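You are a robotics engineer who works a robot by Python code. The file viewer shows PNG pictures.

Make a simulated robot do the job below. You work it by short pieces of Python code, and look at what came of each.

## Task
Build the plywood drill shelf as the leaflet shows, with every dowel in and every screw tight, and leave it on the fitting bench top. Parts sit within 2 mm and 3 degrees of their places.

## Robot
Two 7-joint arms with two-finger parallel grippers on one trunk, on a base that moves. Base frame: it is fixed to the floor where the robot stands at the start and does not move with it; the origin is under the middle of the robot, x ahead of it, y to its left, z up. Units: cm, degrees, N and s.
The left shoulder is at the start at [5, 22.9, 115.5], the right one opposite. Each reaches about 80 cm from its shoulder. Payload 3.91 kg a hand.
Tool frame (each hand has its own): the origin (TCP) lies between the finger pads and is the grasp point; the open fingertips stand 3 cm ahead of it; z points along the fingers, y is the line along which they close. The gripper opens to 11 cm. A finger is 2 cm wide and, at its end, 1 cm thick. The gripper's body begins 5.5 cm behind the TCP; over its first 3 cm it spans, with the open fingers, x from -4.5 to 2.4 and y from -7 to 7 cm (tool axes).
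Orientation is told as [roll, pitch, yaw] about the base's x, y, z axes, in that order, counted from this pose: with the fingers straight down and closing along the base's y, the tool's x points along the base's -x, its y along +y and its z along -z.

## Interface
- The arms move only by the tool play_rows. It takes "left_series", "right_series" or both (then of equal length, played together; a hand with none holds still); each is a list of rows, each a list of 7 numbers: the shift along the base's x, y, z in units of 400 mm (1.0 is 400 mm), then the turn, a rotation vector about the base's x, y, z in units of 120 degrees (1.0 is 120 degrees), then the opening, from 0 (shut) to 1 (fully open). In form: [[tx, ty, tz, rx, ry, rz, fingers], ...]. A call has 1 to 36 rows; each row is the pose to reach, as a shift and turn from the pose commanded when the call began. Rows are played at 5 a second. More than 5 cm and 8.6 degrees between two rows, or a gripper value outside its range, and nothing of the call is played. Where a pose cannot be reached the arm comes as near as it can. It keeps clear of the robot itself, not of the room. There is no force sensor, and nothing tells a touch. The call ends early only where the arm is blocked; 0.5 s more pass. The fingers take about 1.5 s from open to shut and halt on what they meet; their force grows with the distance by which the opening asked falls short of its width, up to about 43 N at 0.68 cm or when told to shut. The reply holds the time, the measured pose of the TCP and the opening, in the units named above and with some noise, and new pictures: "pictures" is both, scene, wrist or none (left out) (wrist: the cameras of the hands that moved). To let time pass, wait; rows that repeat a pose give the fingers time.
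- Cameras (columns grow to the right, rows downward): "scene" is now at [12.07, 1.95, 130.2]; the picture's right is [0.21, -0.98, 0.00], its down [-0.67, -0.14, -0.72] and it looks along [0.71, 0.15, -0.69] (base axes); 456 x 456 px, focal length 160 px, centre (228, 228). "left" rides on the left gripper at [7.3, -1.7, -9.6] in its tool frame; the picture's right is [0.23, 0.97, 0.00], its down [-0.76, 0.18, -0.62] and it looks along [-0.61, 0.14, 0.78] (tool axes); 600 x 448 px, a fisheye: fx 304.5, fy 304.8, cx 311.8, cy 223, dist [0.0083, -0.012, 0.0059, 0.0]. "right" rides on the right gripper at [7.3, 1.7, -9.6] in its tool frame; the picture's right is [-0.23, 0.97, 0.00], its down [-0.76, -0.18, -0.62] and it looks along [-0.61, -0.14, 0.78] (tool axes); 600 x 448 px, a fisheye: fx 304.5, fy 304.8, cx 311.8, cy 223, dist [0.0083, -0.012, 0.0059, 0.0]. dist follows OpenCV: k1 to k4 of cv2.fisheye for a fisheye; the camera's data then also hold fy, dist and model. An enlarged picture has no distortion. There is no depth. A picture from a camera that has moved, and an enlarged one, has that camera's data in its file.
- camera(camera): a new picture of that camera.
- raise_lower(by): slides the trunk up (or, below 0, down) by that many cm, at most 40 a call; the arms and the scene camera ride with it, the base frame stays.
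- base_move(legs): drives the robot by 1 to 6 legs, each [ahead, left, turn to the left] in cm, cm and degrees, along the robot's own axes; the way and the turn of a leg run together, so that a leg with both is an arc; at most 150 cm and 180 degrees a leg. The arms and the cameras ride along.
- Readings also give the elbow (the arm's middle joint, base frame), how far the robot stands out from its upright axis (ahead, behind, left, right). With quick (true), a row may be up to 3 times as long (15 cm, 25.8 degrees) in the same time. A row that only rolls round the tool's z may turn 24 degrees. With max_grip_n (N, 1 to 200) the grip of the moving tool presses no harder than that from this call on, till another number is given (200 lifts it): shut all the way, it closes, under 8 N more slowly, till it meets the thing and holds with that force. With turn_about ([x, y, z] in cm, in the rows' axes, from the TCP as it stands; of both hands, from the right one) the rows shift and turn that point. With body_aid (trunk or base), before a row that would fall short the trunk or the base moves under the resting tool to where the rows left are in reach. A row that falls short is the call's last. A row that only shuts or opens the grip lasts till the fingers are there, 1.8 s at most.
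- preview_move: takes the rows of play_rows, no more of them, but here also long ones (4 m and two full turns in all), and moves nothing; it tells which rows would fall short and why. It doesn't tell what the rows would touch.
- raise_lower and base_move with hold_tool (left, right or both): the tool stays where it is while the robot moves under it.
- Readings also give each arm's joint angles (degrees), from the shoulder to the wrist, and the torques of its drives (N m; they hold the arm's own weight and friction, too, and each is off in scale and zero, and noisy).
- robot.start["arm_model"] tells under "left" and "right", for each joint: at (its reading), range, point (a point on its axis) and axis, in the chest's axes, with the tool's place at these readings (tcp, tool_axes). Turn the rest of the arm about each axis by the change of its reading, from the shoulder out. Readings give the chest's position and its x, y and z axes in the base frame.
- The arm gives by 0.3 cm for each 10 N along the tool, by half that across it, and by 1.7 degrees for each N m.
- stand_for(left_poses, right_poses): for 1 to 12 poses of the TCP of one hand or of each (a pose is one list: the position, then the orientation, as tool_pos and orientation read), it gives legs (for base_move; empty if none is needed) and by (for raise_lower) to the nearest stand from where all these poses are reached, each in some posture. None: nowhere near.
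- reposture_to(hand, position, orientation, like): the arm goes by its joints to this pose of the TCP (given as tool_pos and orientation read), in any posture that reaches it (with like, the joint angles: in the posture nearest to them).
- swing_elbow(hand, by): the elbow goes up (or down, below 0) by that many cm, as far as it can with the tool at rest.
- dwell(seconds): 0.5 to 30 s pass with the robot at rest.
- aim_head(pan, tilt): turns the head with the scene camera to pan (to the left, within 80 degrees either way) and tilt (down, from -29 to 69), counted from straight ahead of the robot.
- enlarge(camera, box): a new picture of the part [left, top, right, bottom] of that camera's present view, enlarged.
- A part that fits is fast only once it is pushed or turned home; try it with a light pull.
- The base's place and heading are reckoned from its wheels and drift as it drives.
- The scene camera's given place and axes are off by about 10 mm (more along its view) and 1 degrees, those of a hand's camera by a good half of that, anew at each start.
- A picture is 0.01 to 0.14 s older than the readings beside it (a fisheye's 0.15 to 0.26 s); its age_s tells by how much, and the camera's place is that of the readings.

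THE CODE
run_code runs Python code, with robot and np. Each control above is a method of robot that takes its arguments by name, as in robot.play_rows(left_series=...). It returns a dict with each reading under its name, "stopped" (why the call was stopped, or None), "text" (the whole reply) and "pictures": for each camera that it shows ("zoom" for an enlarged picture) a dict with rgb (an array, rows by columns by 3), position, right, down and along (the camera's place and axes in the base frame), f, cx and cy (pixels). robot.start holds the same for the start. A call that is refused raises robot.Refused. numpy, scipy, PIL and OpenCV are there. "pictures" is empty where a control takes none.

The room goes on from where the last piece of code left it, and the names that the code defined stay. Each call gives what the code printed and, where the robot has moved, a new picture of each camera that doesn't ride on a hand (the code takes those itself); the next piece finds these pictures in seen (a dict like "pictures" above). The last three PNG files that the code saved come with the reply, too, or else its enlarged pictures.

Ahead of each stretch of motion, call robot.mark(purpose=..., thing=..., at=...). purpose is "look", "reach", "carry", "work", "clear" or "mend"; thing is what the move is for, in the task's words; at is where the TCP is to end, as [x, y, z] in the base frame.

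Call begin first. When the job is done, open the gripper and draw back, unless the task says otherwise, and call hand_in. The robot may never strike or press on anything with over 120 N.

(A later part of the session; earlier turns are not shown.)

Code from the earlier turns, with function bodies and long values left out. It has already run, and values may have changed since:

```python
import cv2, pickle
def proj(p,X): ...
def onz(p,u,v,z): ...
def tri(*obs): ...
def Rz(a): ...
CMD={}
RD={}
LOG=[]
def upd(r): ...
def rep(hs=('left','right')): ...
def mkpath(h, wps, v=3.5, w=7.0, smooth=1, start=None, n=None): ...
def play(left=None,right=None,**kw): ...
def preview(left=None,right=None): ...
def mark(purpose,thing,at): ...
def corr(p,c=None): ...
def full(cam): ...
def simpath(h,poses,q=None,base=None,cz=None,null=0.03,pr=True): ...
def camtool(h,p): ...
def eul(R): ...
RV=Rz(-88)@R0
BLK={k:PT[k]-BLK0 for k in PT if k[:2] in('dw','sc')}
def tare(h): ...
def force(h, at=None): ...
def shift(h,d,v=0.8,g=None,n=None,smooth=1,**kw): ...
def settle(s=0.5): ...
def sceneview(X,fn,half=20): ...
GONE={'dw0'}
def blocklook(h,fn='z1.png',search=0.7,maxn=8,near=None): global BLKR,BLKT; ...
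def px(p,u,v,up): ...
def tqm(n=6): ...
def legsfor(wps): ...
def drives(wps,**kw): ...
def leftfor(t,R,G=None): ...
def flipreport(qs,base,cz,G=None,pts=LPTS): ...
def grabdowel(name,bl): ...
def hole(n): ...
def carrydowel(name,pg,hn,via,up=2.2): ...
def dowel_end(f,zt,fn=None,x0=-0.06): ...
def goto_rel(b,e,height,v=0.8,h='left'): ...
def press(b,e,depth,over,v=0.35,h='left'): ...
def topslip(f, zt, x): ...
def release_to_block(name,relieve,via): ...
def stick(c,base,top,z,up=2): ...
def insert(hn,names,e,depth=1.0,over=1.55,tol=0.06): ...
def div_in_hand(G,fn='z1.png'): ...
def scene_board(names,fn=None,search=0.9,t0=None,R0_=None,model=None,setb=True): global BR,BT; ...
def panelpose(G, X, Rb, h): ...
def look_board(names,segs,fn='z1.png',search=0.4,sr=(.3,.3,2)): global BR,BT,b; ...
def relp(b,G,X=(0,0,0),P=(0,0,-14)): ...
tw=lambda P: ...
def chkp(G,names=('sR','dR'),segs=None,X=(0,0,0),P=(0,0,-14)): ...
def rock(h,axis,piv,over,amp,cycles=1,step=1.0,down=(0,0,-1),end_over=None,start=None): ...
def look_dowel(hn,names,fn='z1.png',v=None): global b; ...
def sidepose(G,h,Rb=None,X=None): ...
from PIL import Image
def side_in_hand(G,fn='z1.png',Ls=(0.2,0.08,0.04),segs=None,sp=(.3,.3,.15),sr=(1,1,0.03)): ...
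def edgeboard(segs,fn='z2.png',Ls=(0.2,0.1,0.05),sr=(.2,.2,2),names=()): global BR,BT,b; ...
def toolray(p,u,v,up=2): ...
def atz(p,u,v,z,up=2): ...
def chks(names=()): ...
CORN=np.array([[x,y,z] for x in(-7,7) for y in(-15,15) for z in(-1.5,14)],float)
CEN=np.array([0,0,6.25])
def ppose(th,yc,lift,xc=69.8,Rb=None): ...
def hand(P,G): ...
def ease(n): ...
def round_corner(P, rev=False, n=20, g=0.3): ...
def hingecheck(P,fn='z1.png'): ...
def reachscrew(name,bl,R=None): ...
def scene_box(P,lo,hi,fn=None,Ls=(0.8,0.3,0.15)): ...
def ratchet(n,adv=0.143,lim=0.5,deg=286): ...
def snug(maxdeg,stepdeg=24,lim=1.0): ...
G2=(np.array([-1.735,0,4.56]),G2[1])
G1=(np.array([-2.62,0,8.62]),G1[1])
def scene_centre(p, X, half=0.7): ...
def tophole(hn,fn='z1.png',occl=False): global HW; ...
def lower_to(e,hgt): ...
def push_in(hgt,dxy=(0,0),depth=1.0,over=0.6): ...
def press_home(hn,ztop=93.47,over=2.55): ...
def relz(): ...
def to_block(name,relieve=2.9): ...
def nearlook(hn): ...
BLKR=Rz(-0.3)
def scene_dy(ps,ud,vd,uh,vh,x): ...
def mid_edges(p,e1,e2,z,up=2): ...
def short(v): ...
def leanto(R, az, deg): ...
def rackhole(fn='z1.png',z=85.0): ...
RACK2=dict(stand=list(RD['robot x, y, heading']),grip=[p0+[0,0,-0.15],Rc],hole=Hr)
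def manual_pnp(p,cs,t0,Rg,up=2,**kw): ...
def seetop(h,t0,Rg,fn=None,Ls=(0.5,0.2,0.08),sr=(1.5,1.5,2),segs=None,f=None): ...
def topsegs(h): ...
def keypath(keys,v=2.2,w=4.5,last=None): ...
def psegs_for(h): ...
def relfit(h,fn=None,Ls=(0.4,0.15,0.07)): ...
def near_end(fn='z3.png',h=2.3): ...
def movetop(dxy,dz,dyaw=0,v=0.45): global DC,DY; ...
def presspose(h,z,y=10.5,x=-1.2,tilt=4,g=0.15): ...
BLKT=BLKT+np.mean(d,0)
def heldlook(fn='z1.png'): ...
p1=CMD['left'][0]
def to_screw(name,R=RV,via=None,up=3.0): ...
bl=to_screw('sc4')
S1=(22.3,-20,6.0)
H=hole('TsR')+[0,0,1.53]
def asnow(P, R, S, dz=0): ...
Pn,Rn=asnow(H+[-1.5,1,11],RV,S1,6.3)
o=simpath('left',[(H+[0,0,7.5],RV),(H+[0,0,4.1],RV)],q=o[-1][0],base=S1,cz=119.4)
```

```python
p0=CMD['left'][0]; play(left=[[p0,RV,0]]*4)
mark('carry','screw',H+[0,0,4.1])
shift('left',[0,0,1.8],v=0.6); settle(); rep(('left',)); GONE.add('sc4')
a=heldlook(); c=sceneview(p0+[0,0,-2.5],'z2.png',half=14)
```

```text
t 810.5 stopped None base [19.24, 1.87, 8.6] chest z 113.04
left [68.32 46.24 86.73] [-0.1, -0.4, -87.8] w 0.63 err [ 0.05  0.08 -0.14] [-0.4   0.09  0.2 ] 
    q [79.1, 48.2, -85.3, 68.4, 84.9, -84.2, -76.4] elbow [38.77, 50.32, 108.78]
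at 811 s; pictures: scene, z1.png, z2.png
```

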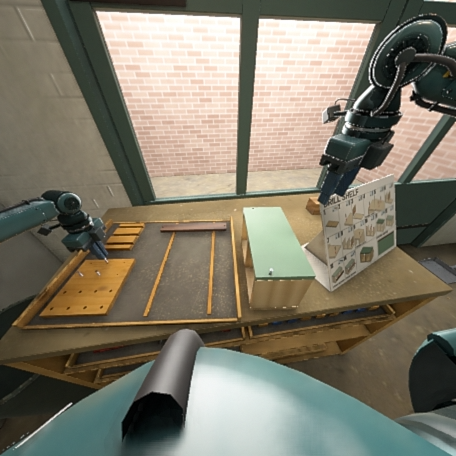

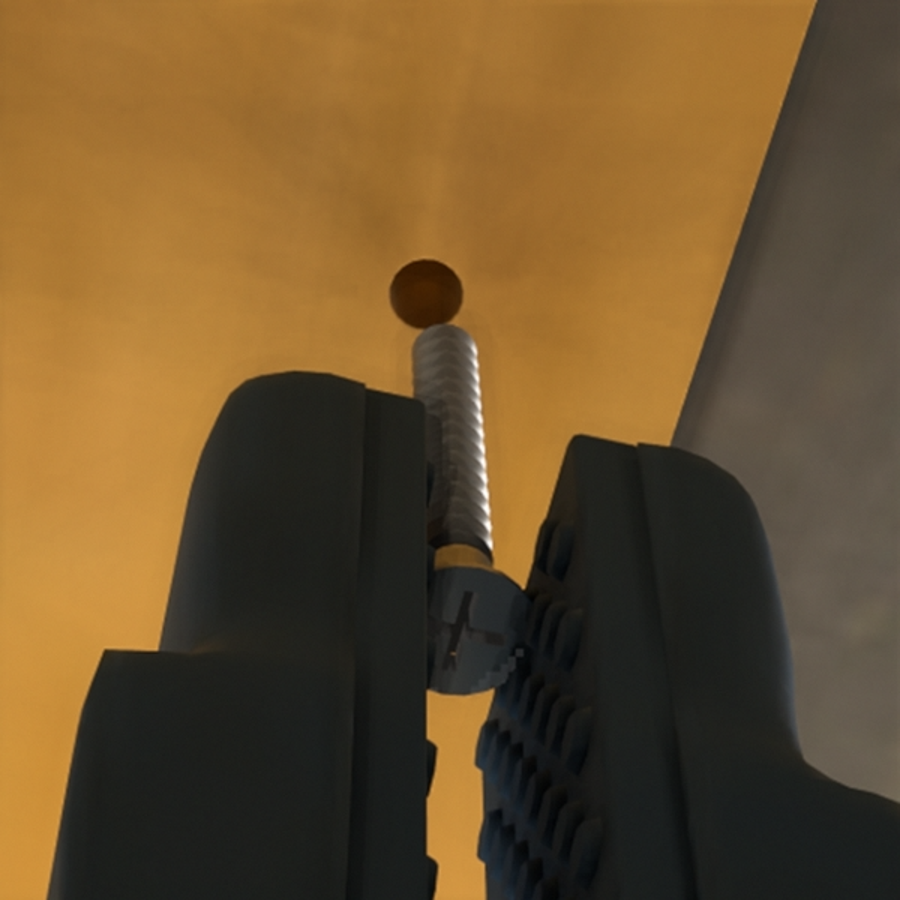

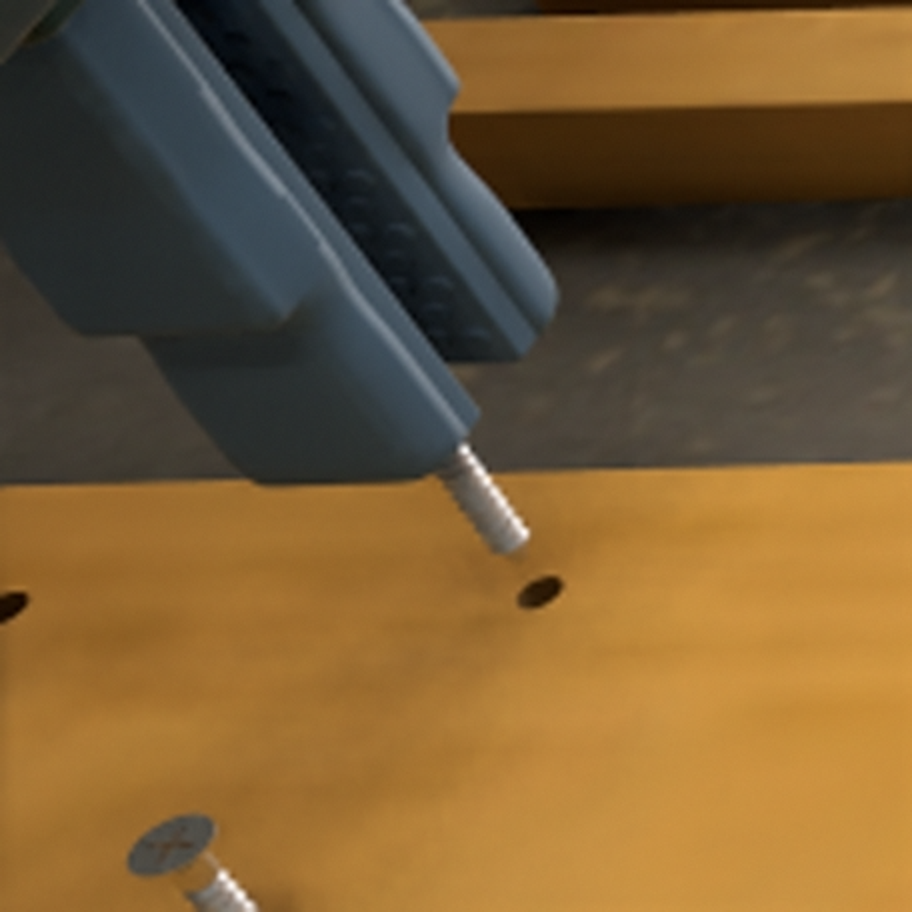

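```python
pl=mkpath('left',[(p0+[0,-1,6],RV,0,2.0),(np.array([72,33,97.]),RV,0),(Pn,Rn,0)],v=4.5,smooth=1)
print(preview(left=pl)); play(left=pl)
upd(robot.raise_lower(by=6.3)); r=drives([S1]); settle(); print(r['stopped']); rep()
f=full('scene'); Image.fromarray(cv2.resize(f['rgb'],None,fx=2,fy=2,interpolation=cv2.INTER_CUBIC)).save('z1.png')
c=sceneview(H+[0,0,1.2],'z2.png',half=20)
```

```text
every row is in reach
None
t 817.1 stopped None base [21.83, -19.22, 6.0] chest z 119.23
left [ 80.3  -5.2 106.1] [0.2, -0.2, -88.1] w 0.63 err [0.03 0.31 0.04] [-0.1 -0.  -0. ] 
    q [93.6, 9.3, -84.7, 51.0, 89.1, -96.6, -52.4] elbow [54.61, 10.43, 121.59]
right [ 64.96 -44.24 118.62] [6.0, 5.2, -153.6] w 4.54 err [-0.1   0.1   0.22] [-0.27  0.09 -0.02] 
    q [124.8, 62.3, -97.5, 111.1, -74.3, 104.1, 28.9] elbow [45.48, -66.2, 127.97]
at 817 s; pictures: scene, z1.png, z2.png
```

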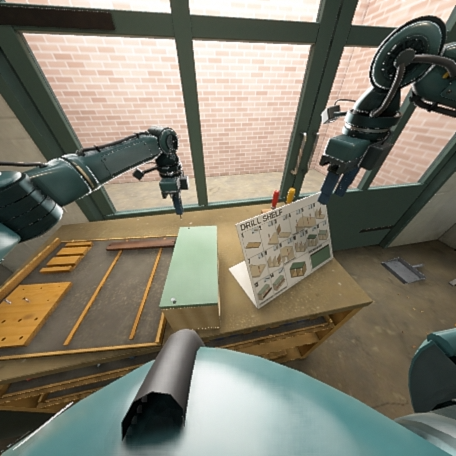

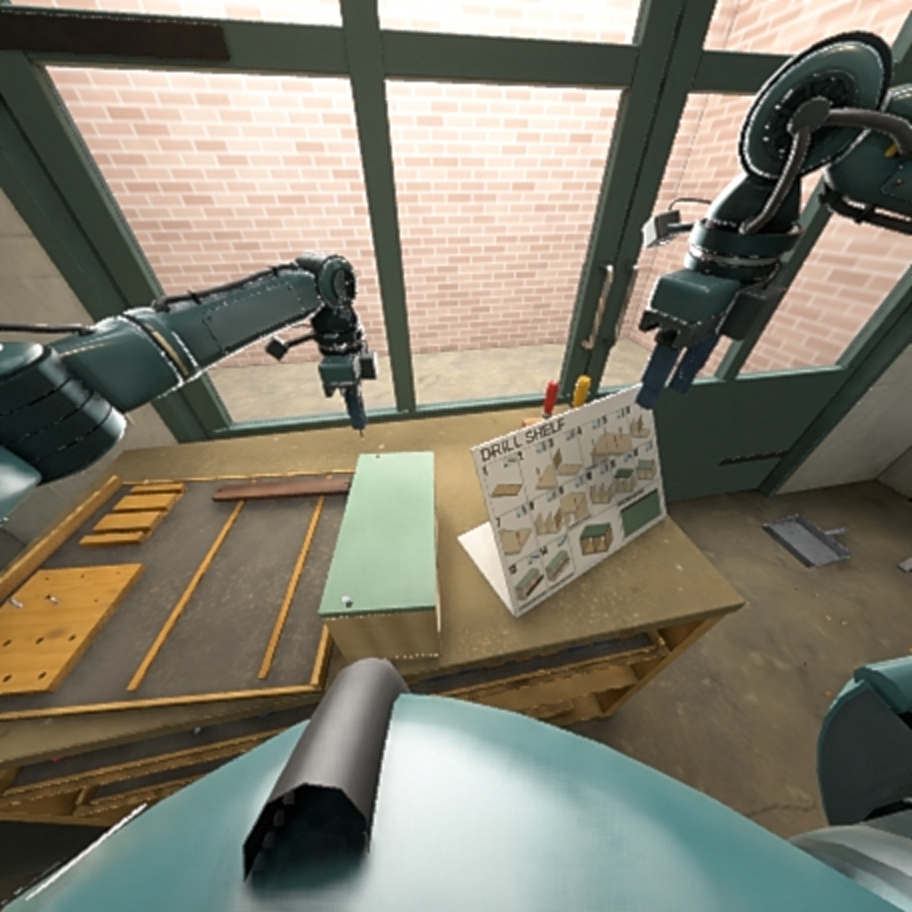

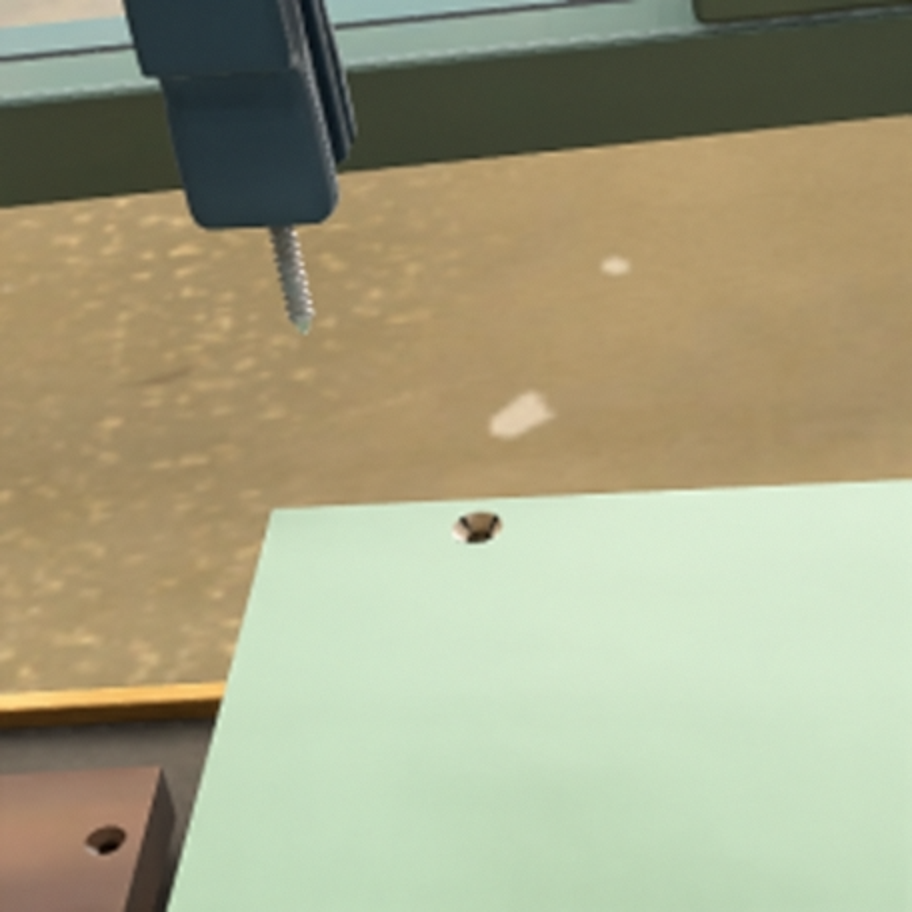

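```python
Hs=onz(*px(c,478,527,2),95.0); print(Hs.round(2))
f=full('left'); Image.fromarray(f['rgb']).save('z1.png'); print(proj(corr(f),Hs))
a=heldlook('z2.png')
```

```text
[81.78 -6.71 95.  ]
[[329.151 142.522]]
at 817 s; pictures: z1.png, z2.png
```

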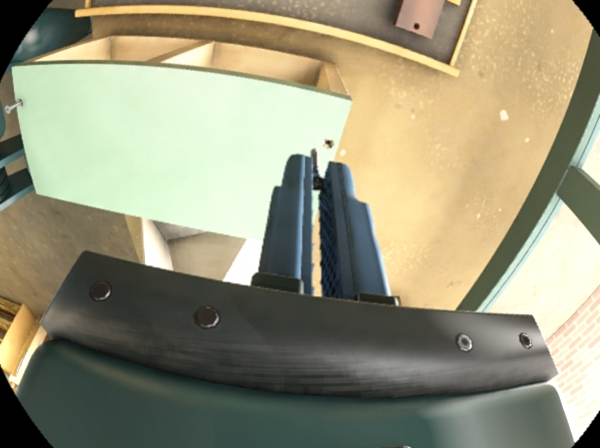

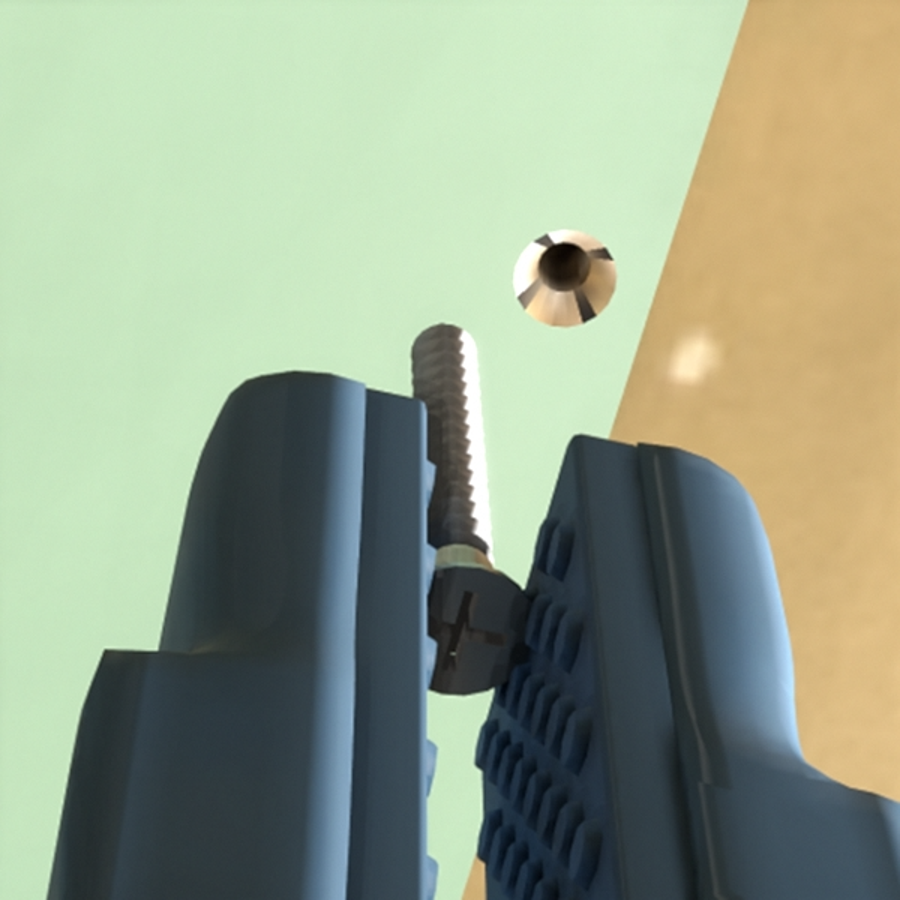

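```python
Hh,e1=tri(px(a,565,278,1.5),px(c,478,527,2)); Tp,e2=tri(px(a,445,352,1.5),px(c,301,316,2))
T,Rt=camtool('left',f)
print(Hh.round(2),e1,Tp.round(2),e2,'d',(Hh-Tp).round(2),'tip in tool',(Rt.T@(Tp-T)).round(2),T.round(2),RD['left_tool_pos'])
d=Hh-Tp+[0,0,0.75]; 
if abs(Hh[2]-95)<0.4 and max(e1+e2)<0.12:
    p1=np.array(RD['left_tool_pos'])+d
    play(left=mkpath('left',[(p1+[0,0,1.2],RV,0,1.8),(p1,RV,0,0.7)])); settle(); rep(('left',)); H=Hh
    a=heldlook(); c=sceneview(H+[0,0,0.8],'z2.png',half=12)
```

```text
[81.72 -6.76 95.08] [0.032, 0.032] [ 80.21  -5.14 100.57] [0.021, 0.021] d [ 1.5  -1.62 -5.5 ] tip in tool [ 0.16 -0.08  5.42] [ 80.29  -5.28 105.99] [80.3, -5.2, 106.1]
t 819.6 stopped None base [21.84, -19.24, 6.0] chest z 119.23
left [ 81.65  -6.71 101.48] [0.2, -0.2, -88.1] w 0.63 err [-0.15  0.11  0.13] [-0.19 -0.21 -0.1 ] 
    q [89.5, 4.2, -85.5, 42.9, 86.4, -92.4, -55.5] elbow [55.14, 7.62, 119.19]
at 820 s; pictures: scene, z1.png, z2.png
```

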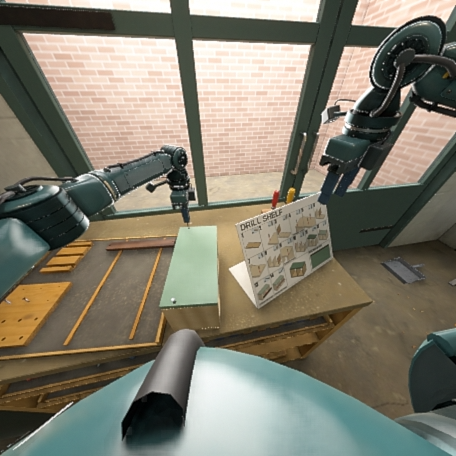

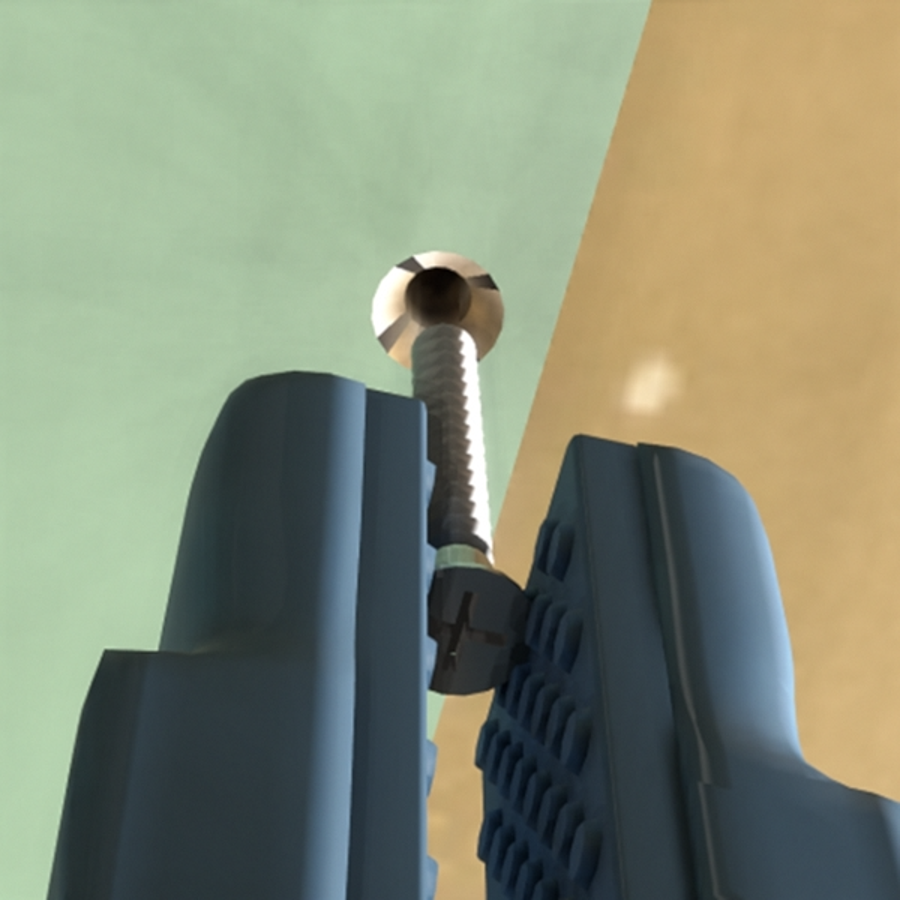

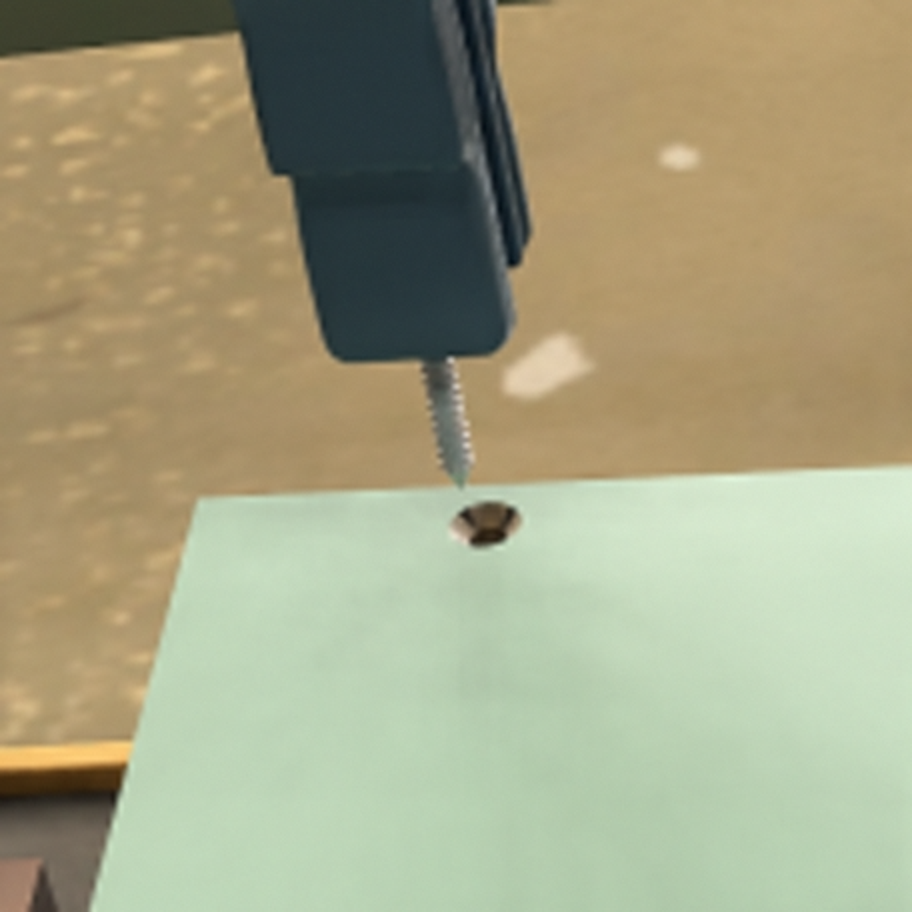

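```python
Hh,e1=tri(px(a,437.5,312,1.5),px(c,486,524,2)); Tp,e2=tri(px(a,445,352,1.5),px(c,457,465,2))
f=full('left'); T,Rt=camtool('left',f)
print(Hh.round(2),e1,Tp.round(2),e2,'d',(Hh-Tp).round(2),'tip in tool',(Rt.T@(Tp-T)).round(2),T.round(2),RD['left_tool_pos'])
```

```text
[81.58 -6.72 95.11] [0.057, 0.057] [81.57 -6.54 96.04] [0.046, 0.046] d [ 0.01 -0.18 -0.92] tip in tool [ 0.11 -0.05  5.37] [ 81.62  -6.64 101.41] [81.65, -6.71, 101.48]
at 820 s; pictures: none, as the robot has not moved
```

```python
tare('left'); p1=CMD['left'][0]
play(left=mkpath('left',[(p1+[-0.04,-0.18,-0.4],None,0,0.25),(p1+[-0.04,-0.18,-1.1],None,0,0.35)],smooth=0)); print(force('left').round(1),RD['left_tool_pos'])
if np.linalg.norm(force('left'))<5:
    shift('left',[0,0,99.15-CMD['left'][0][2]],v=0.5,smooth=0)
settle(); rep(('left',)); print(force('left').round(1))
a=heldlook(); c=sceneview(H+[0,0,0.8],'z2.png',half=12)
```

```text
[ 0.5  0.4 -0.7] [81.66, -6.88, 100.34]
t 822.1 stopped None base [21.84, -19.24, 6.0] chest z 119.23
left [81.67 -6.79 99.22] [0.2, -0.2, -88.1] w 0.63 err [-0.09  0.21  0.07] [-0.19 -0.21 -0.1 ] 
    q [87.2, 4.0, -85.8, 42.8, 85.2, -90.5, -55.5] elbow [55.48, 7.82, 118.11]
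[-0.2  0.4  0.3]
at 822 s; pictures: scene, z1.png, z2.png
```

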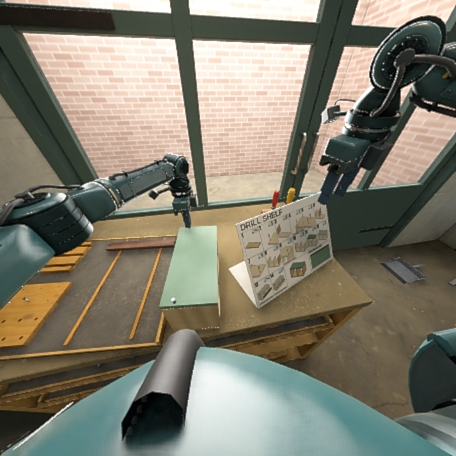

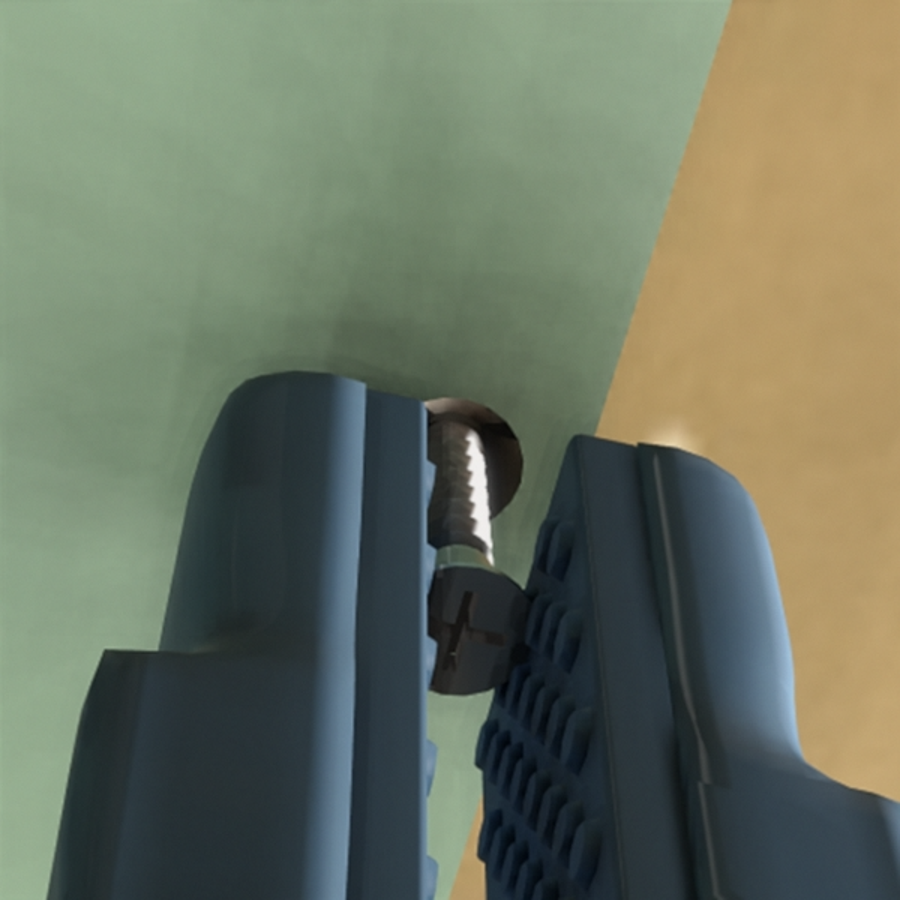

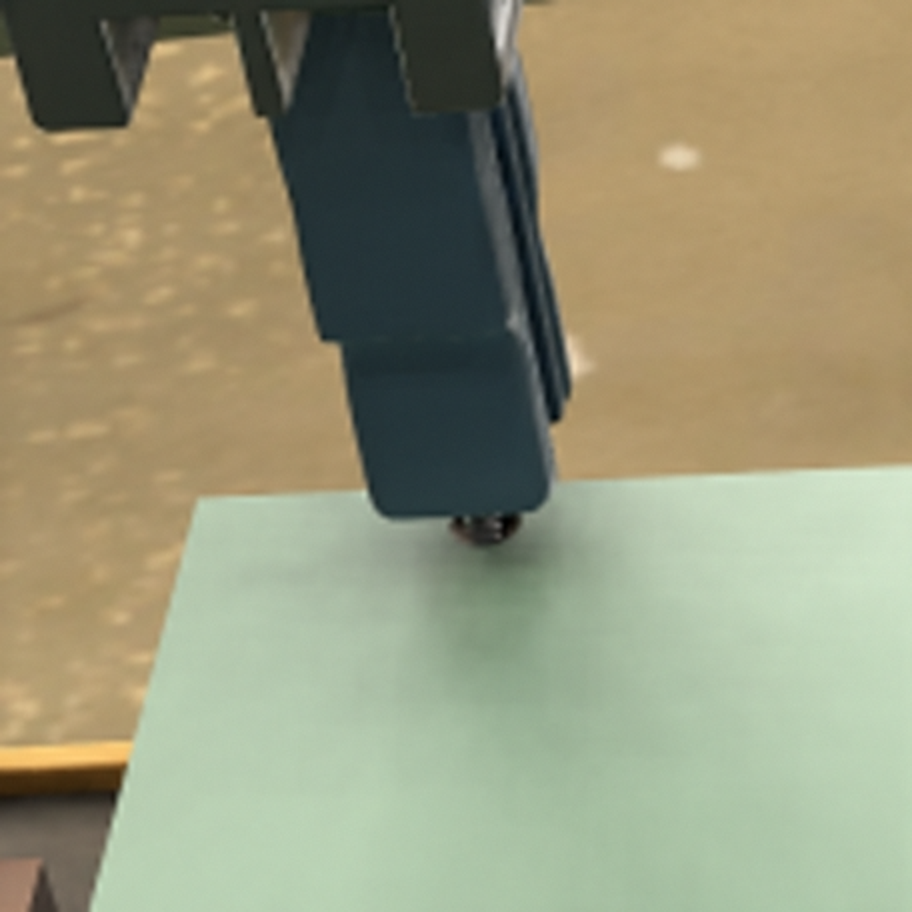

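```python
print(len(LOG),list(LOG[-1].keys()))
prev=None
for i,l in enumerate(LOG):
    b=np.array(l['robot x, y, heading'])
    if prev is None or np.abs(b-prev).max()>1:
        print(i,l['time'],b,'cz %.1f'%l['chest position'][2],'L',l['left_tool_pos'],l['left_orientation'],'R',l['right_tool_pos'],l['right_orientation'])
    prev=b
print(RACK2)
```

```text
477 ['stopped', 'time', 'left_tool_pos', 'left_orientation', 'left_width', 'left_joint angles', 'left_joint torques', 'left_elbow', 'right_tool_pos', 'right_orientation', 'right_width', 'right_joint angles', 'right_joint torques', 'right_elbow', 'trunk travel left (down, up)', 'robot x, y, heading', 'stands out', 'chest position', 'chest axes', 'head pan, tilt']
0 0.0 [ 0.09 -0.05 -0.1 ] cz 115.5 L [41.01, 41.93, 109.92] [0.0, 0.0, 0.0] R [35.26, -2.16, 111.83] [0.1, 0.0, -0.1]
1 6.1 [19.81  0.18  9.4 ] cz 115.5 L [53.13, 48.15, 109.99] [0.0, 0.0, 9.5] R [54.87, 3.53, 111.94] [0.0, 0.0, 9.4]
18 47.3 [ 18.09   4.52 -20.3 ] cz 115.3 L [65.54, 20.5, 91.05] [0.0, 0.0, -117.8] R [31.37, -32.93, 102.02] [-0.2, 0.0, -139.6]
69 109.2 [17.96  4.72 56.1 ] cz 115.5 L [37.9, 36.74, 97.37] [-0.3, 0.0, -12.0] R [57.71, 8.97, 102.0] [-0.1, 0.0, -63.1]
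111 183.8 [ 26.4 -46.3  62.3] cz 120.3 L [49.17, -0.89, 97.95] [-177.6, 69.9, 52.8] R [102.28, -46.29, 110.07] [0.2, -0.1, -134.9]
176 295.8 [  4.24 -19.98  13.3 ] cz 120.5 L [53.48, -7.51, 98.04] [-177.5, 69.9, 3.8] R [52.89, -8.22, 124.82] [-1.5, 0.2, -152.6]
196 324.3 [ 18.31   4.52 -20.6 ] cz 115.7 L [54.3, -6.21, 99.98] [-0.7, -70.0, -88.0] R [37.49, -42.01, 109.46] [10.4, 5.7, 175.3]
229 381.4 [ 19.5    6.28 -37.  ] cz 115.5 L [76.08, 3.63, 95.97] [0.1, -0.1, -105.2] R [24.76, -43.93, 109.56] [10.5, 5.6, 158.7]
275 458.6 [ 22.12 -11.12  -3.9 ] cz 119.8 L [84.65, 6.42, 103.07] [0.1, -0.1, 124.2] R [53.59, -50.8, 113.9] [10.4, 5.6, -168.3]
307 508.7 [ 22.17 -11.36   3.9 ] cz 119.7 L [78.82, -0.25, 101.66] [0.1, -0.2, 98.9] R [58.49, -45.96, 113.93] [10.4, 5.6, -160.3]
359 624.4 [ 22.09 -10.91  -4.3 ] cz 119.9 L [69.09, -10.8, 100.48] [0.0, 0.3, 58.8] R [53.37, -50.67, 113.57] [10.3, 6.1, -168.4]
413 723.4 [ 26.03 -46.73  63.7 ] cz 119.6 L [29.2, -12.34, 103.14] [0.6, -0.6, -20.6] R [74.32, -30.53, 123.38] [18.2, 8.4, -85.6]
423 747.8 [19.24  1.87  8.6 ] cz 119.5 L [48.6, 19.53, 103.01] [0.6, -0.4, -75.3] R [65.48, -12.66, 114.38] [7.1, 4.4, -155.8]
470 816.6 [ 22.1  -19.23   6.3 ] cz 119.3 L [80.27, -5.51, 106.06] [0.2, -0.1, -88.1] R [65.06, -44.34, 118.4] [5.8, 5.4, -153.6]
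{'stand': [26.04, -46.74, 63.8], 'grip': [array([106.885, -45.502,  92.145]), array([[-0.156,  0.988,  0.   ],
       [ 0.988,  0.156,  0.   ],
       [ 0.   ,  0.   , -1.   ]])], 'hole': array([107.166, -45.531,  85.   ]), 'above': {'position': array([107.44, -37.98, 112.49]), 'right': array([ 0.998, -0.071, -0.   ]), 'down': array([-0.056, -0.783,  0.62 ]), 'along': array([-0.044, -0.619, -0.785]), 'f': 304.5, 'cx': 311.8, 'cy': 223.0, 'fy': 304.8, 'dist': array([ 0.008, -0.012,  0.006,  0.   ]), 'model': 'fisheye', 'age_s': 0.195, 'rgb': array([[[0, 0, 1],
        [1, 1, 1],
        [0, 0, 0],
        ...,
        [1, 2, 0],
        [0, 1, 1],
        [1, 0, 1]],

       [[1, 0, 1],
        [0, 0, 0],
        [0, 0, 0],
        ...,
        [0, 0, 0],
        [0, 0, 0],
        [0, 0, 0]],

       [[0, 0, 0],
        [0, 0, 0],
        [1, 1, 0],
        ...,
        [0, 0, 1],
        [0, 0, 1],
        [0, 0, 1]],

       ...,

       [[0, 0, 0],
        [0, 0, 0],
        [0, 0, 0],
        ...,
        [1, 1, 0],
        [1, 1, 0],
        [0, 0, 0]],

       [[0, 1, 0],
        [0, 0, 0],
        [0, 0, 0],
        ...,
        [1, 0, 0],
        [1, 0, 0],
        [1, 0, 0]],

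       [[0, 1, 0],
        [0, 0, 0],
        [0, 0, 0],
        ...,
        [1, 0, 0],
        [2, 0, 0],
        [1, 0, 0]]], shape=(448, 600, 3), dtype=uint8), 'cam': 'right', 't': 735.9, 'stand': 3}}
at 822 s; pictures: none, as the robot has not moved
```

```python
for i in list(range(109,122))+list(range(410,424)):
    l=LOG[i]; print(i,l['time'],l['robot x, y, heading'],'cz %.1f'%l['chest position'][2],'R',l['right_tool_pos'],l['right_orientation'],l['right_width'],np.round(l['right_joint angles']),l['head pan, tilt'])
```

```text
109 179.0 [17.96, 4.72, 56.0] cz 115.4 R [93.38, -3.75, 104.93] [0.2, -0.1, -141.2] 5.39 [ 135.   85. -124.   62.  -92.  102.   -6.] [0.0, 52.0]
110 180.2 [17.96, 4.72, 56.0] cz 120.4 R [93.47, -3.78, 109.87] [0.2, -0.1, -141.3] 5.39 [ 135.   85. -124.   62.  -92.  102.   -7.] [0.0, 52.0]
111 183.8 [26.4, -46.3, 62.3] cz 120.3 R [102.28, -46.29, 110.07] [0.2, -0.1, -134.9] 5.39 [ 135.   85. -124.   62.  -92.  102.   -6.] [0.0, 52.0]
112 184.3 [26.4, -46.33, 62.3] cz 120.4 R [102.18, -46.37, 109.93] [0.2, -0.1, -134.9] 5.39 [ 135.   85. -124.   62.  -92.  102.   -6.] [0.0, 52.0]
113 186.8 [26.41, -46.34, 62.3] cz 120.4 R [108.13, -45.06, 102.58] [-0.2, 0.1, -81.6] 5.39 [ 107.   70. -123.   33.  -73.   86.  -75.] [0.0, 52.0]
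114 187.3 [26.4, -46.34, 62.3] cz 120.4 R [108.12, -45.08, 102.59] [-0.1, 0.0, -81.7] 5.39 [ 107.   70. -123.   33.  -73.   86.  -75.] [0.0, 52.0]
115 189.4 [26.4, -46.34, 62.3] cz 120.4 R [107.85, -45.04, 92.27] [-0.7, -1.0, -81.1] 3.92 [  86.   66. -119.   27.  -62.   75.  -79.] [0.0, 52.0]
116 189.9 [26.4, -46.34, 62.3] cz 120.4 R [107.85, -45.03, 92.28] [-0.7, -1.0, -81.1] 3.92 [  86.   66. -119.   27.  -62.   75.  -79.] [0.0, 52.0]
117 191.0 [26.41, -46.34, 62.3] cz 120.4 R [107.94, -44.99, 92.33] [-0.9, -1.1, -81.1] 2.68 [  85.   66. -118.   26.  -61.   75.  -80.] [0.0, 52.0]
118 191.5 [26.4, -46.34, 62.3] cz 120.4 R [107.94, -44.99, 92.33] [-0.9, -1.1, -81.1] 2.68 [  85.   66. -118.   26.  -61.   75.  -80.] [0.0, 52.0]
119 193.4 [26.4, -46.34, 62.3] cz 120.4 R [107.95, -44.94, 101.58] [-0.7, -1.0, -81.1] 2.68 [ 103.   69. -119.   31.  -74.   86.  -76.] [0.0, 52.0]
120 193.9 [26.4, -46.34, 62.3] cz 120.4 R [107.94, -44.93, 101.56] [-0.7, -1.0, -81.1] 2.68 [ 103.   69. -119.   31.  -74.   86.  -76.] [0.0, 52.0]
121 198.9 [26.4, -46.34, 62.3] cz 120.4 R [48.82, -1.45, 127.27] [-0.1, 0.0, -28.0] 2.68 [123.  -0. -98.  49. -59. 106. -38.] [0.0, 52.0]
410 718.0 [22.09, -10.91, -4.3] cz 119.5 R [53.32, -50.61, 113.54] [10.3, 6.2, -168.4] 2.67 [ 127.   83. -102.  126.  -84.  106.   27.] [0.0, 45.1]
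411 718.5 [22.09, -10.91, -4.3] cz 119.5 R [53.33, -50.6, 113.54] [10.3, 6.2, -168.4] 2.67 [ 127.   83. -102.  126.  -84.  106.   27.] [0.0, 45.1]
412 719.7 [22.09, -10.91, -4.3] cz 119.5 R [55.31, -49.55, 123.55] [18.0, 8.2, -153.1] 2.67 [133.  73. -93. 118. -80. 114.  13.] [0.0, 45.1]
413 723.4 [26.03, -46.73, 63.7] cz 119.6 R [74.32, -30.53, 123.38] [18.2, 8.4, -85.6] 2.67 [133.  73. -93. 118. -80. 114.  14.] [0.0, 45.1]
414 725.1 [26.04, -46.74, 63.8] cz 119.5 R [74.48, -30.42, 123.42] [18.2, 8.4, -85.6] 2.67 [133.  73. -93. 118. -80. 114.  14.] [-60.0, 35.0]
415 728.1 [26.04, -46.74, 63.8] cz 119.4 R [107.6, -44.86, 102.31] [0.1, 0.1, -80.9] 2.67 [ 106.   75. -111.   39.  -83.   89.  -72.] [-60.0, 35.0]
416 728.6 [26.04, -46.74, 63.8] cz 119.4 R [107.62, -44.89, 102.35] [0.1, 0.2, -81.0] 2.67 [ 106.   75. -111.   39.  -83.   89.  -72.] [-60.0, 35.0]
417 730.0 [26.04, -46.74, 63.8] cz 119.4 R [107.21, -45.58, 99.19] [0.1, 0.2, -81.0] 2.67 [ 101.   77. -111.   42.  -80.   85.  -71.] [-60.0, 35.0]
418 730.5 [26.04, -46.74, 63.8] cz 119.4 R [107.2, -45.56, 99.2] [0.1, 0.2, -80.9] 2.67 [ 101.   77. -111.   42.  -81.   85.  -71.] [-60.0, 35.0]
419 733.0 [26.04, -46.74, 63.7] cz 119.4 R [107.05, -45.4, 92.44] [0.2, 0.0, -81.1] 2.67 [  89.   75. -112.   40.  -72.   75.  -73.] [-60.0, 35.0]
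420 733.5 [26.04, -46.74, 63.8] cz 119.4 R [107.05, -45.39, 92.44] [0.2, 0.0, -81.1] 2.67 [  89.   75. -112.   40.  -72.   75.  -73.] [-60.0, 35.0]
421 735.9 [26.04, -46.74, 63.8] cz 119.4 R [106.82, -45.43, 102.85] [0.1, 0.2, -81.0] 4.62 [ 105.   78. -106.   43.  -86.   91.  -70.] [-60.0, 35.0]
422 739.1 [26.04, -46.74, 63.8] cz 119.4 R [65.24, -17.17, 114.48] [7.2, 4.2, -100.7] 10.78 [ 119.   48. -101.  108.  -76.   96.   43.] [-60.0, 35.0]
423 747.8 [19.24, 1.87, 8.6] cz 119.5 R [65.48, -12.66, 114.38] [7.1, 4.4, -155.8] 10.78 [ 119.   48. -101.  108.  -76.   96.   43.] [-60.0, 35.0]
at 822 s; pictures: none, as the robot has not moved
```

```python
last=None
for i in range(296,414):
    l=LOG[i]; v=np.r_[l['left_tool_pos'],np.array(l['left_joint angles'])/5]
    if last is None or np.abs(v-last).max()>1.5:
        print(i,l['time'],l['robot x, y, heading'],'cz %.1f'%l['chest position'][2],'L',l['left_tool_pos'],l['left_orientation'],l['left_width'],np.round(l['left_joint angles']),np.round(l['left_elbow'])); last=v
print(robot.start['arm_model']['left']['range'])
print(G1,G2,CORN,CEN)
```

```text
296 489.2 [22.12, -11.11, -3.9] cz 120.0 L [68.39, -9.58, 87.62] [-151.4, 89.7, -59.7] 1.51 [ 18.  19. -25.  75. 117. -67.  84.] [40. 19. 92.]
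298 494.1 [22.12, -11.12, -3.9] cz 119.9 L [69.26, 40.96, 90.1] [-0.1, 0.2, 90.9] 2.23 [ 34.  68. -32.  73.  72. -88.  90.] [ 39.  38. 110.]
300 496.0 [22.12, -11.12, -3.9] cz 119.9 L [69.37, 40.62, 84.98] [-0.2, 0.2, 90.9] 1.81 [ 31.  64. -33.  69.  70. -83.  89.] [ 40.  38. 108.]
302 501.8 [22.12, -11.12, -3.9] cz 120.0 L [82.88, -14.38, 100.69] [-0.1, 0.0, 90.9] 0.65 [ 83.  -6. -66.  33.  66. -97. 131.] [ 59.   4. 117.]
304 504.4 [22.12, -11.11, -3.9] cz 120.0 L [82.91, -14.31, 97.61] [-0.1, -0.1, 91.0] 0.65 [ 80.  -6. -67.  32.  64. -94. 131.] [ 59.   4. 115.]
306 507.4 [22.12, -11.12, -3.9] cz 119.7 L [79.95, -8.22, 101.58] [0.2, -0.1, 90.9] 3.29 [  79.   11.  -66.   61.   69. -103.  140.] [ 59.  13. 115.]
307 508.7 [22.17, -11.36, 3.9] cz 119.7 L [78.82, -0.25, 101.66] [0.1, -0.2, 98.9] 3.29 [  79.   11.  -66.   61.   69. -103.  140.] [ 56.  18. 114.]
308 512.1 [22.17, -11.36, 3.9] cz 119.8 L [68.45, 2.32, 88.83] [-137.3, 90.0, -45.3] 3.8 [ 25.  23. -26.  66. 122. -80.  82.] [38. 24. 94.]
310 514.4 [22.17, -11.36, 3.9] cz 119.8 L [68.57, -9.43, 87.53] [-166.0, 89.7, -74.4] 2.41 [ 26.  13. -32.  66. 117. -69.  82.] [40. 18. 93.]
352 607.2 [22.17, -11.36, 3.9] cz 119.9 L [68.76, -12.7, 86.81] [0.0, 0.2, 91.8] 1.5 [ 62.   3. -77.  73.  60. -92. 154.] [ 53.  13. 106.]
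354 612.4 [22.17, -11.36, 3.9] cz 119.6 L [68.56, -8.53, 87.6] [172.7, 89.6, -95.7] 2.73 [ 26.  15. -35.  66. 120. -69.  82.] [40. 19. 93.]
356 619.1 [22.17, -11.36, 3.9] cz 119.8 L [68.81, -13.3, 88.84] [0.2, 0.3, 91.9] 1.49 [ 67.   2. -80.  74.  66. -91. 157.] [ 54.  13. 108.]
358 623.1 [22.17, -11.36, 3.9] cz 119.8 L [68.65, -4.3, 100.47] [0.1, 0.4, 66.7] 2.71 [  76.   18.  -73.   90.   77. -103.  131.] [ 54.  22. 113.]
359 624.4 [22.09, -10.91, -4.3] cz 119.9 L [69.09, -10.8, 100.48] [0.0, 0.3, 58.8] 2.71 [  76.   18.  -73.   90.   77. -102.  131.] [ 59.  17. 113.]
360 628.8 [22.09, -10.91, -4.3] cz 119.9 L [53.37, 43.65, 89.46] [-0.1, 0.0, -88.0] 2.47 [ 56. 103. -85. 100.  93. -62. -87.] [ 27.  42. 123.]
362 630.8 [22.09, -10.91, -4.3] cz 119.9 L [53.32, 43.56, 83.98] [-0.1, 0.1, -88.0] 1.74 [ 52.  97. -90.  95.  92. -53. -86.] [ 29.  42. 121.]
364 637.8 [22.09, -10.91, -4.3] cz 119.9 L [83.03, -13.8, 99.79] [-0.1, 0.1, -88.0] 0.59 [ 85.  -6. -75.  31.  74. -94. -48.] [ 59.   4. 117.]
368 641.5 [22.09, -10.91, -4.3] cz 119.9 L [82.92, -14.02, 97.44] [0.2, 0.1, -88.0] 0.59 [ 82.  -7. -75.  29.  72. -91. -49.] [ 58.   3. 116.]
374 653.2 [22.09, -10.91, -4.3] cz 119.8 L [53.08, 48.56, 89.53] [0.2, -0.1, -88.3] 2.43 [ 55. 102. -84.  90.  98. -62. -98.] [ 27.  42. 122.]
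376 655.4 [22.09, -10.91, -4.3] cz 119.8 L [53.29, 48.18, 83.81] [0.1, 0.0, -88.1] 1.77 [ 52.  96. -89.  85.  99. -53. -98.] [ 30.  42. 121.]
378 662.0 [22.09, -10.91, -4.3] cz 119.8 L [68.93, -14.21, 99.75] [0.1, 0.0, -88.1] 0.62 [  78.   13.  -76.   86.   77. -100.  -14.] [ 59.  14. 114.]
382 665.6 [22.09, -10.91, -4.3] cz 119.8 L [68.7, -14.46, 97.46] [0.3, -0.1, -88.1] 0.62 [ 76.  12. -77.  85.  75. -98. -14.] [ 59.  14. 113.]
386 675.5 [22.09, -10.91, -4.3] cz 119.5 L [58.12, 53.25, 89.47] [-0.1, 0.0, -88.3] 2.44 [  50.   91.  -73.   69.   99.  -69. -108.] [ 32.  42. 119.]
388 677.6 [22.09, -10.91, -4.3] cz 119.5 L [58.14, 53.2, 83.74] [0.0, 0.0, -88.2] 1.78 [  45.   86.  -76.   64.  102.  -61. -110.] [ 34.  42. 117.]
390 684.2 [22.09, -10.91, -4.3] cz 119.5 L [68.55, -7.23, 99.91] [0.1, 0.1, -88.2] 0.61 [  78.   25.  -75.   96.   80. -100.  -16.] [ 58.  20. 114.]
394 688.0 [22.09, -10.91, -4.3] cz 119.5 L [68.66, -7.46, 97.06] [-0.1, -0.1, -88.2] 0.61 [ 75.  24. -77.  95.  77. -98. -16.] [ 57.  20. 113.]
398 697.7 [22.09, -10.91, -4.3] cz 119.5 L [53.08, 53.03, 89.57] [0.0, -0.2, -88.2] 2.39 [  55.  100.  -84.   78.  102.  -64. -108.] [ 28.  42. 122.]
400 699.8 [22.09, -10.91, -4.3] cz 119.5 L [52.99, 53.13, 83.84] [-0.1, -0.1, -88.1] 1.75 [  51.   94.  -89.   73.  106.  -55. -110.] [ 31.  42. 120.]
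402 706.4 [22.09, -10.91, -4.3] cz 119.5 L [54.69, -14.65, 99.8] [-0.1, 0.0, -88.1] 0.61 [ 81.  14. -83. 114.  84. -98.  14.] [ 59.  15. 115.]
406 710.5 [22.09, -10.91, -4.3] cz 119.6 L [54.63, -14.66, 96.88] [-0.1, -0.2, -88.2] 0.61 [ 78.  15. -86. 113.  80. -95.  14.] [ 59.  15. 113.]
410 718.0 [22.09, -10.91, -4.3] cz 119.5 L [54.83, -0.85, 103.17] [0.6, -0.6, -88.2] 2.21 [  81.   42.  -75.  132.   90. -100.    4.] [ 54.  29. 116.]
413 723.4 [26.03, -46.73, 63.7] cz 119.6 L [29.2, -12.34, 103.14] [0.6, -0.6, -20.6] 2.21 [  81.   42.  -75.  132.   90. -100.    4.] [  1.  -2. 116.]
[[-66.0, 170.0], [-23.0, 147.0], [-147.0, 147.0], [2.0, 144.0], [-164.0, 164.0], [-115.0, 115.0], [-172.0, 172.0]]
(array([-2.62,  0.  ,  8.62]), array([[-1.,  0.,  0.],
       [ 0.,  1.,  0.],
       [ 0.,  0., -1.]])) (array([-1.735,  0.   ,  4.56 ]), array([[ 0.,  0.,  1.],
       [ 0.,  1.,  0.],
       [-1.,  0.,  0.]])) [[ -7.  -15.   -1.5]
 [ -7.  -15.   14. ]
 [ -7.   15.   -1.5]
 [ -7.   15.   14. ]
 [  7.  -15.   -1.5]
 [  7.  -15.   14. ]
 [  7.   15.   -1.5]
 [  7.   15.   14. ]] [0.   0.   6.25]
at 822 s; pictures: none, as the robot has not moved
```

```python
ST2=tuple(RACK2['stand'])
for wps in ([ST2],[(22.5,-33,34),ST2]):
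    lg,tr=legsfor(wps); print(np.round(lg,1)); print(np.round(tr[1::3],1).tolist())
p0=CMD['left'][0]; st=[p0,RV,0.17]
plL=[[p0,RV,0.1],st]+mkpath('left',[(p0+[0,0,3],None,0.18,1.5),(np.array([78,-3,104.]),Rz(15)@RV,0.2),(np.array([65,5.4,104.]),Rz(75)@RV,0.3)],v=4,w=8,smooth=1,start=st)
print(len(plL),preview(left=plL)); o=simpath('left',plL[2::3]+[plL[-1]])
```

```text
[[-12.8 -26.   57.8]]
[[21.0, -22.0, 11.8], [20.2, -26.3, 20.4], [20.1, -30.6, 29.1], [20.7, -35.0, 37.8], [21.8, -39.1, 46.5], [23.7, -43.1, 55.1], [26.0, -46.7, 63.8]]
[[ -4.1 -13.3  28. ]
 [ -8.1 -11.8  29.8]]
[[21.6, -20.6, 8.8], [21.4, -22.7, 13.0], [21.3, -24.8, 17.2], [21.4, -26.9, 21.4], [21.6, -28.9, 25.6], [22.0, -31.0, 29.8], [22.5, -33.0, 34.0], [22.6, -35.2, 38.5], [22.8, -37.3, 42.9], [23.2, -39.4, 47.4], [23.8, -41.5, 51.9], [24.5, -43.5, 56.4], [25.4, -45.5, 60.8]]
15 every row is in reach
left [81.8 -7.  99.9] [ 86.   3. -81.  42.  81. -93. -56.] e 0.00 0.0 elbow [ 55.   7. 118.]
left [ 79.1  -4.2 103.5] [ 89.  13. -80.  57.  84. -97. -40.] e 0.00 0.0 elbow [ 54.  12. 119.]
left [ 74.   -0.4 104. ] [ 89.  27. -82.  78.  88. -98. -10.] e 0.00 0.0 elbow [ 52.  19. 119.]
left [ 69.1   2.7 104. ] [ 90.  38. -83.  93.  90. -97.  17.] e 0.00 0.0 elbow [ 48.  24. 120.]
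left [ 65.    5.4 104. ] [ 91.  47. -85. 104.  92. -96.  38.] e 0.00 0.0 elbow [ 45.  27. 120.]
left [ 65.    5.4 104. ] [ 92.  47. -85. 104.  93. -95.  38.] e 0.00 0.0 elbow [ 45.  27. 120.]
at 822 s; pictures: scene
```

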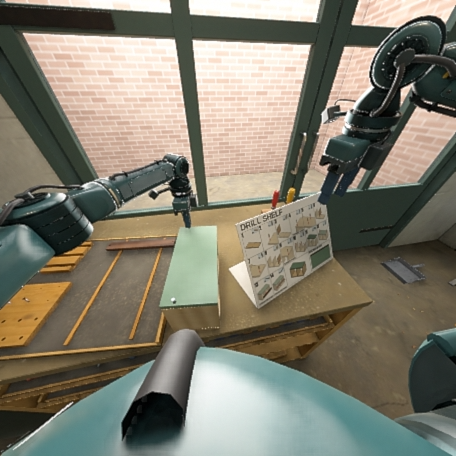

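```python
mark('clear','screw',[65,5.4,104]); play(left=plL); settle(); rep(('left',))
c=sceneview(H+[0,0,0.8],'z1.png',half=12)
c2=sceneview(hole('TsL')+[0,0,2.3],'z2.png',half=14)
```

```text
t 826.7 stopped None base [21.84, -19.24, 6.0] chest z 119.33
left [ 64.87   5.49 104.16] [0.0, 0.2, -12.9] w 3.3 err [-0.13  0.09  0.16] [0.04 0.19 0.1 ] 
    q [89.4, 46.4, -82.3, 104.0, 91.5, -97.2, 38.7] elbow [45.03, 27.5, 119.27]
at 827 s; pictures: scene, z1.png, z2.png
```

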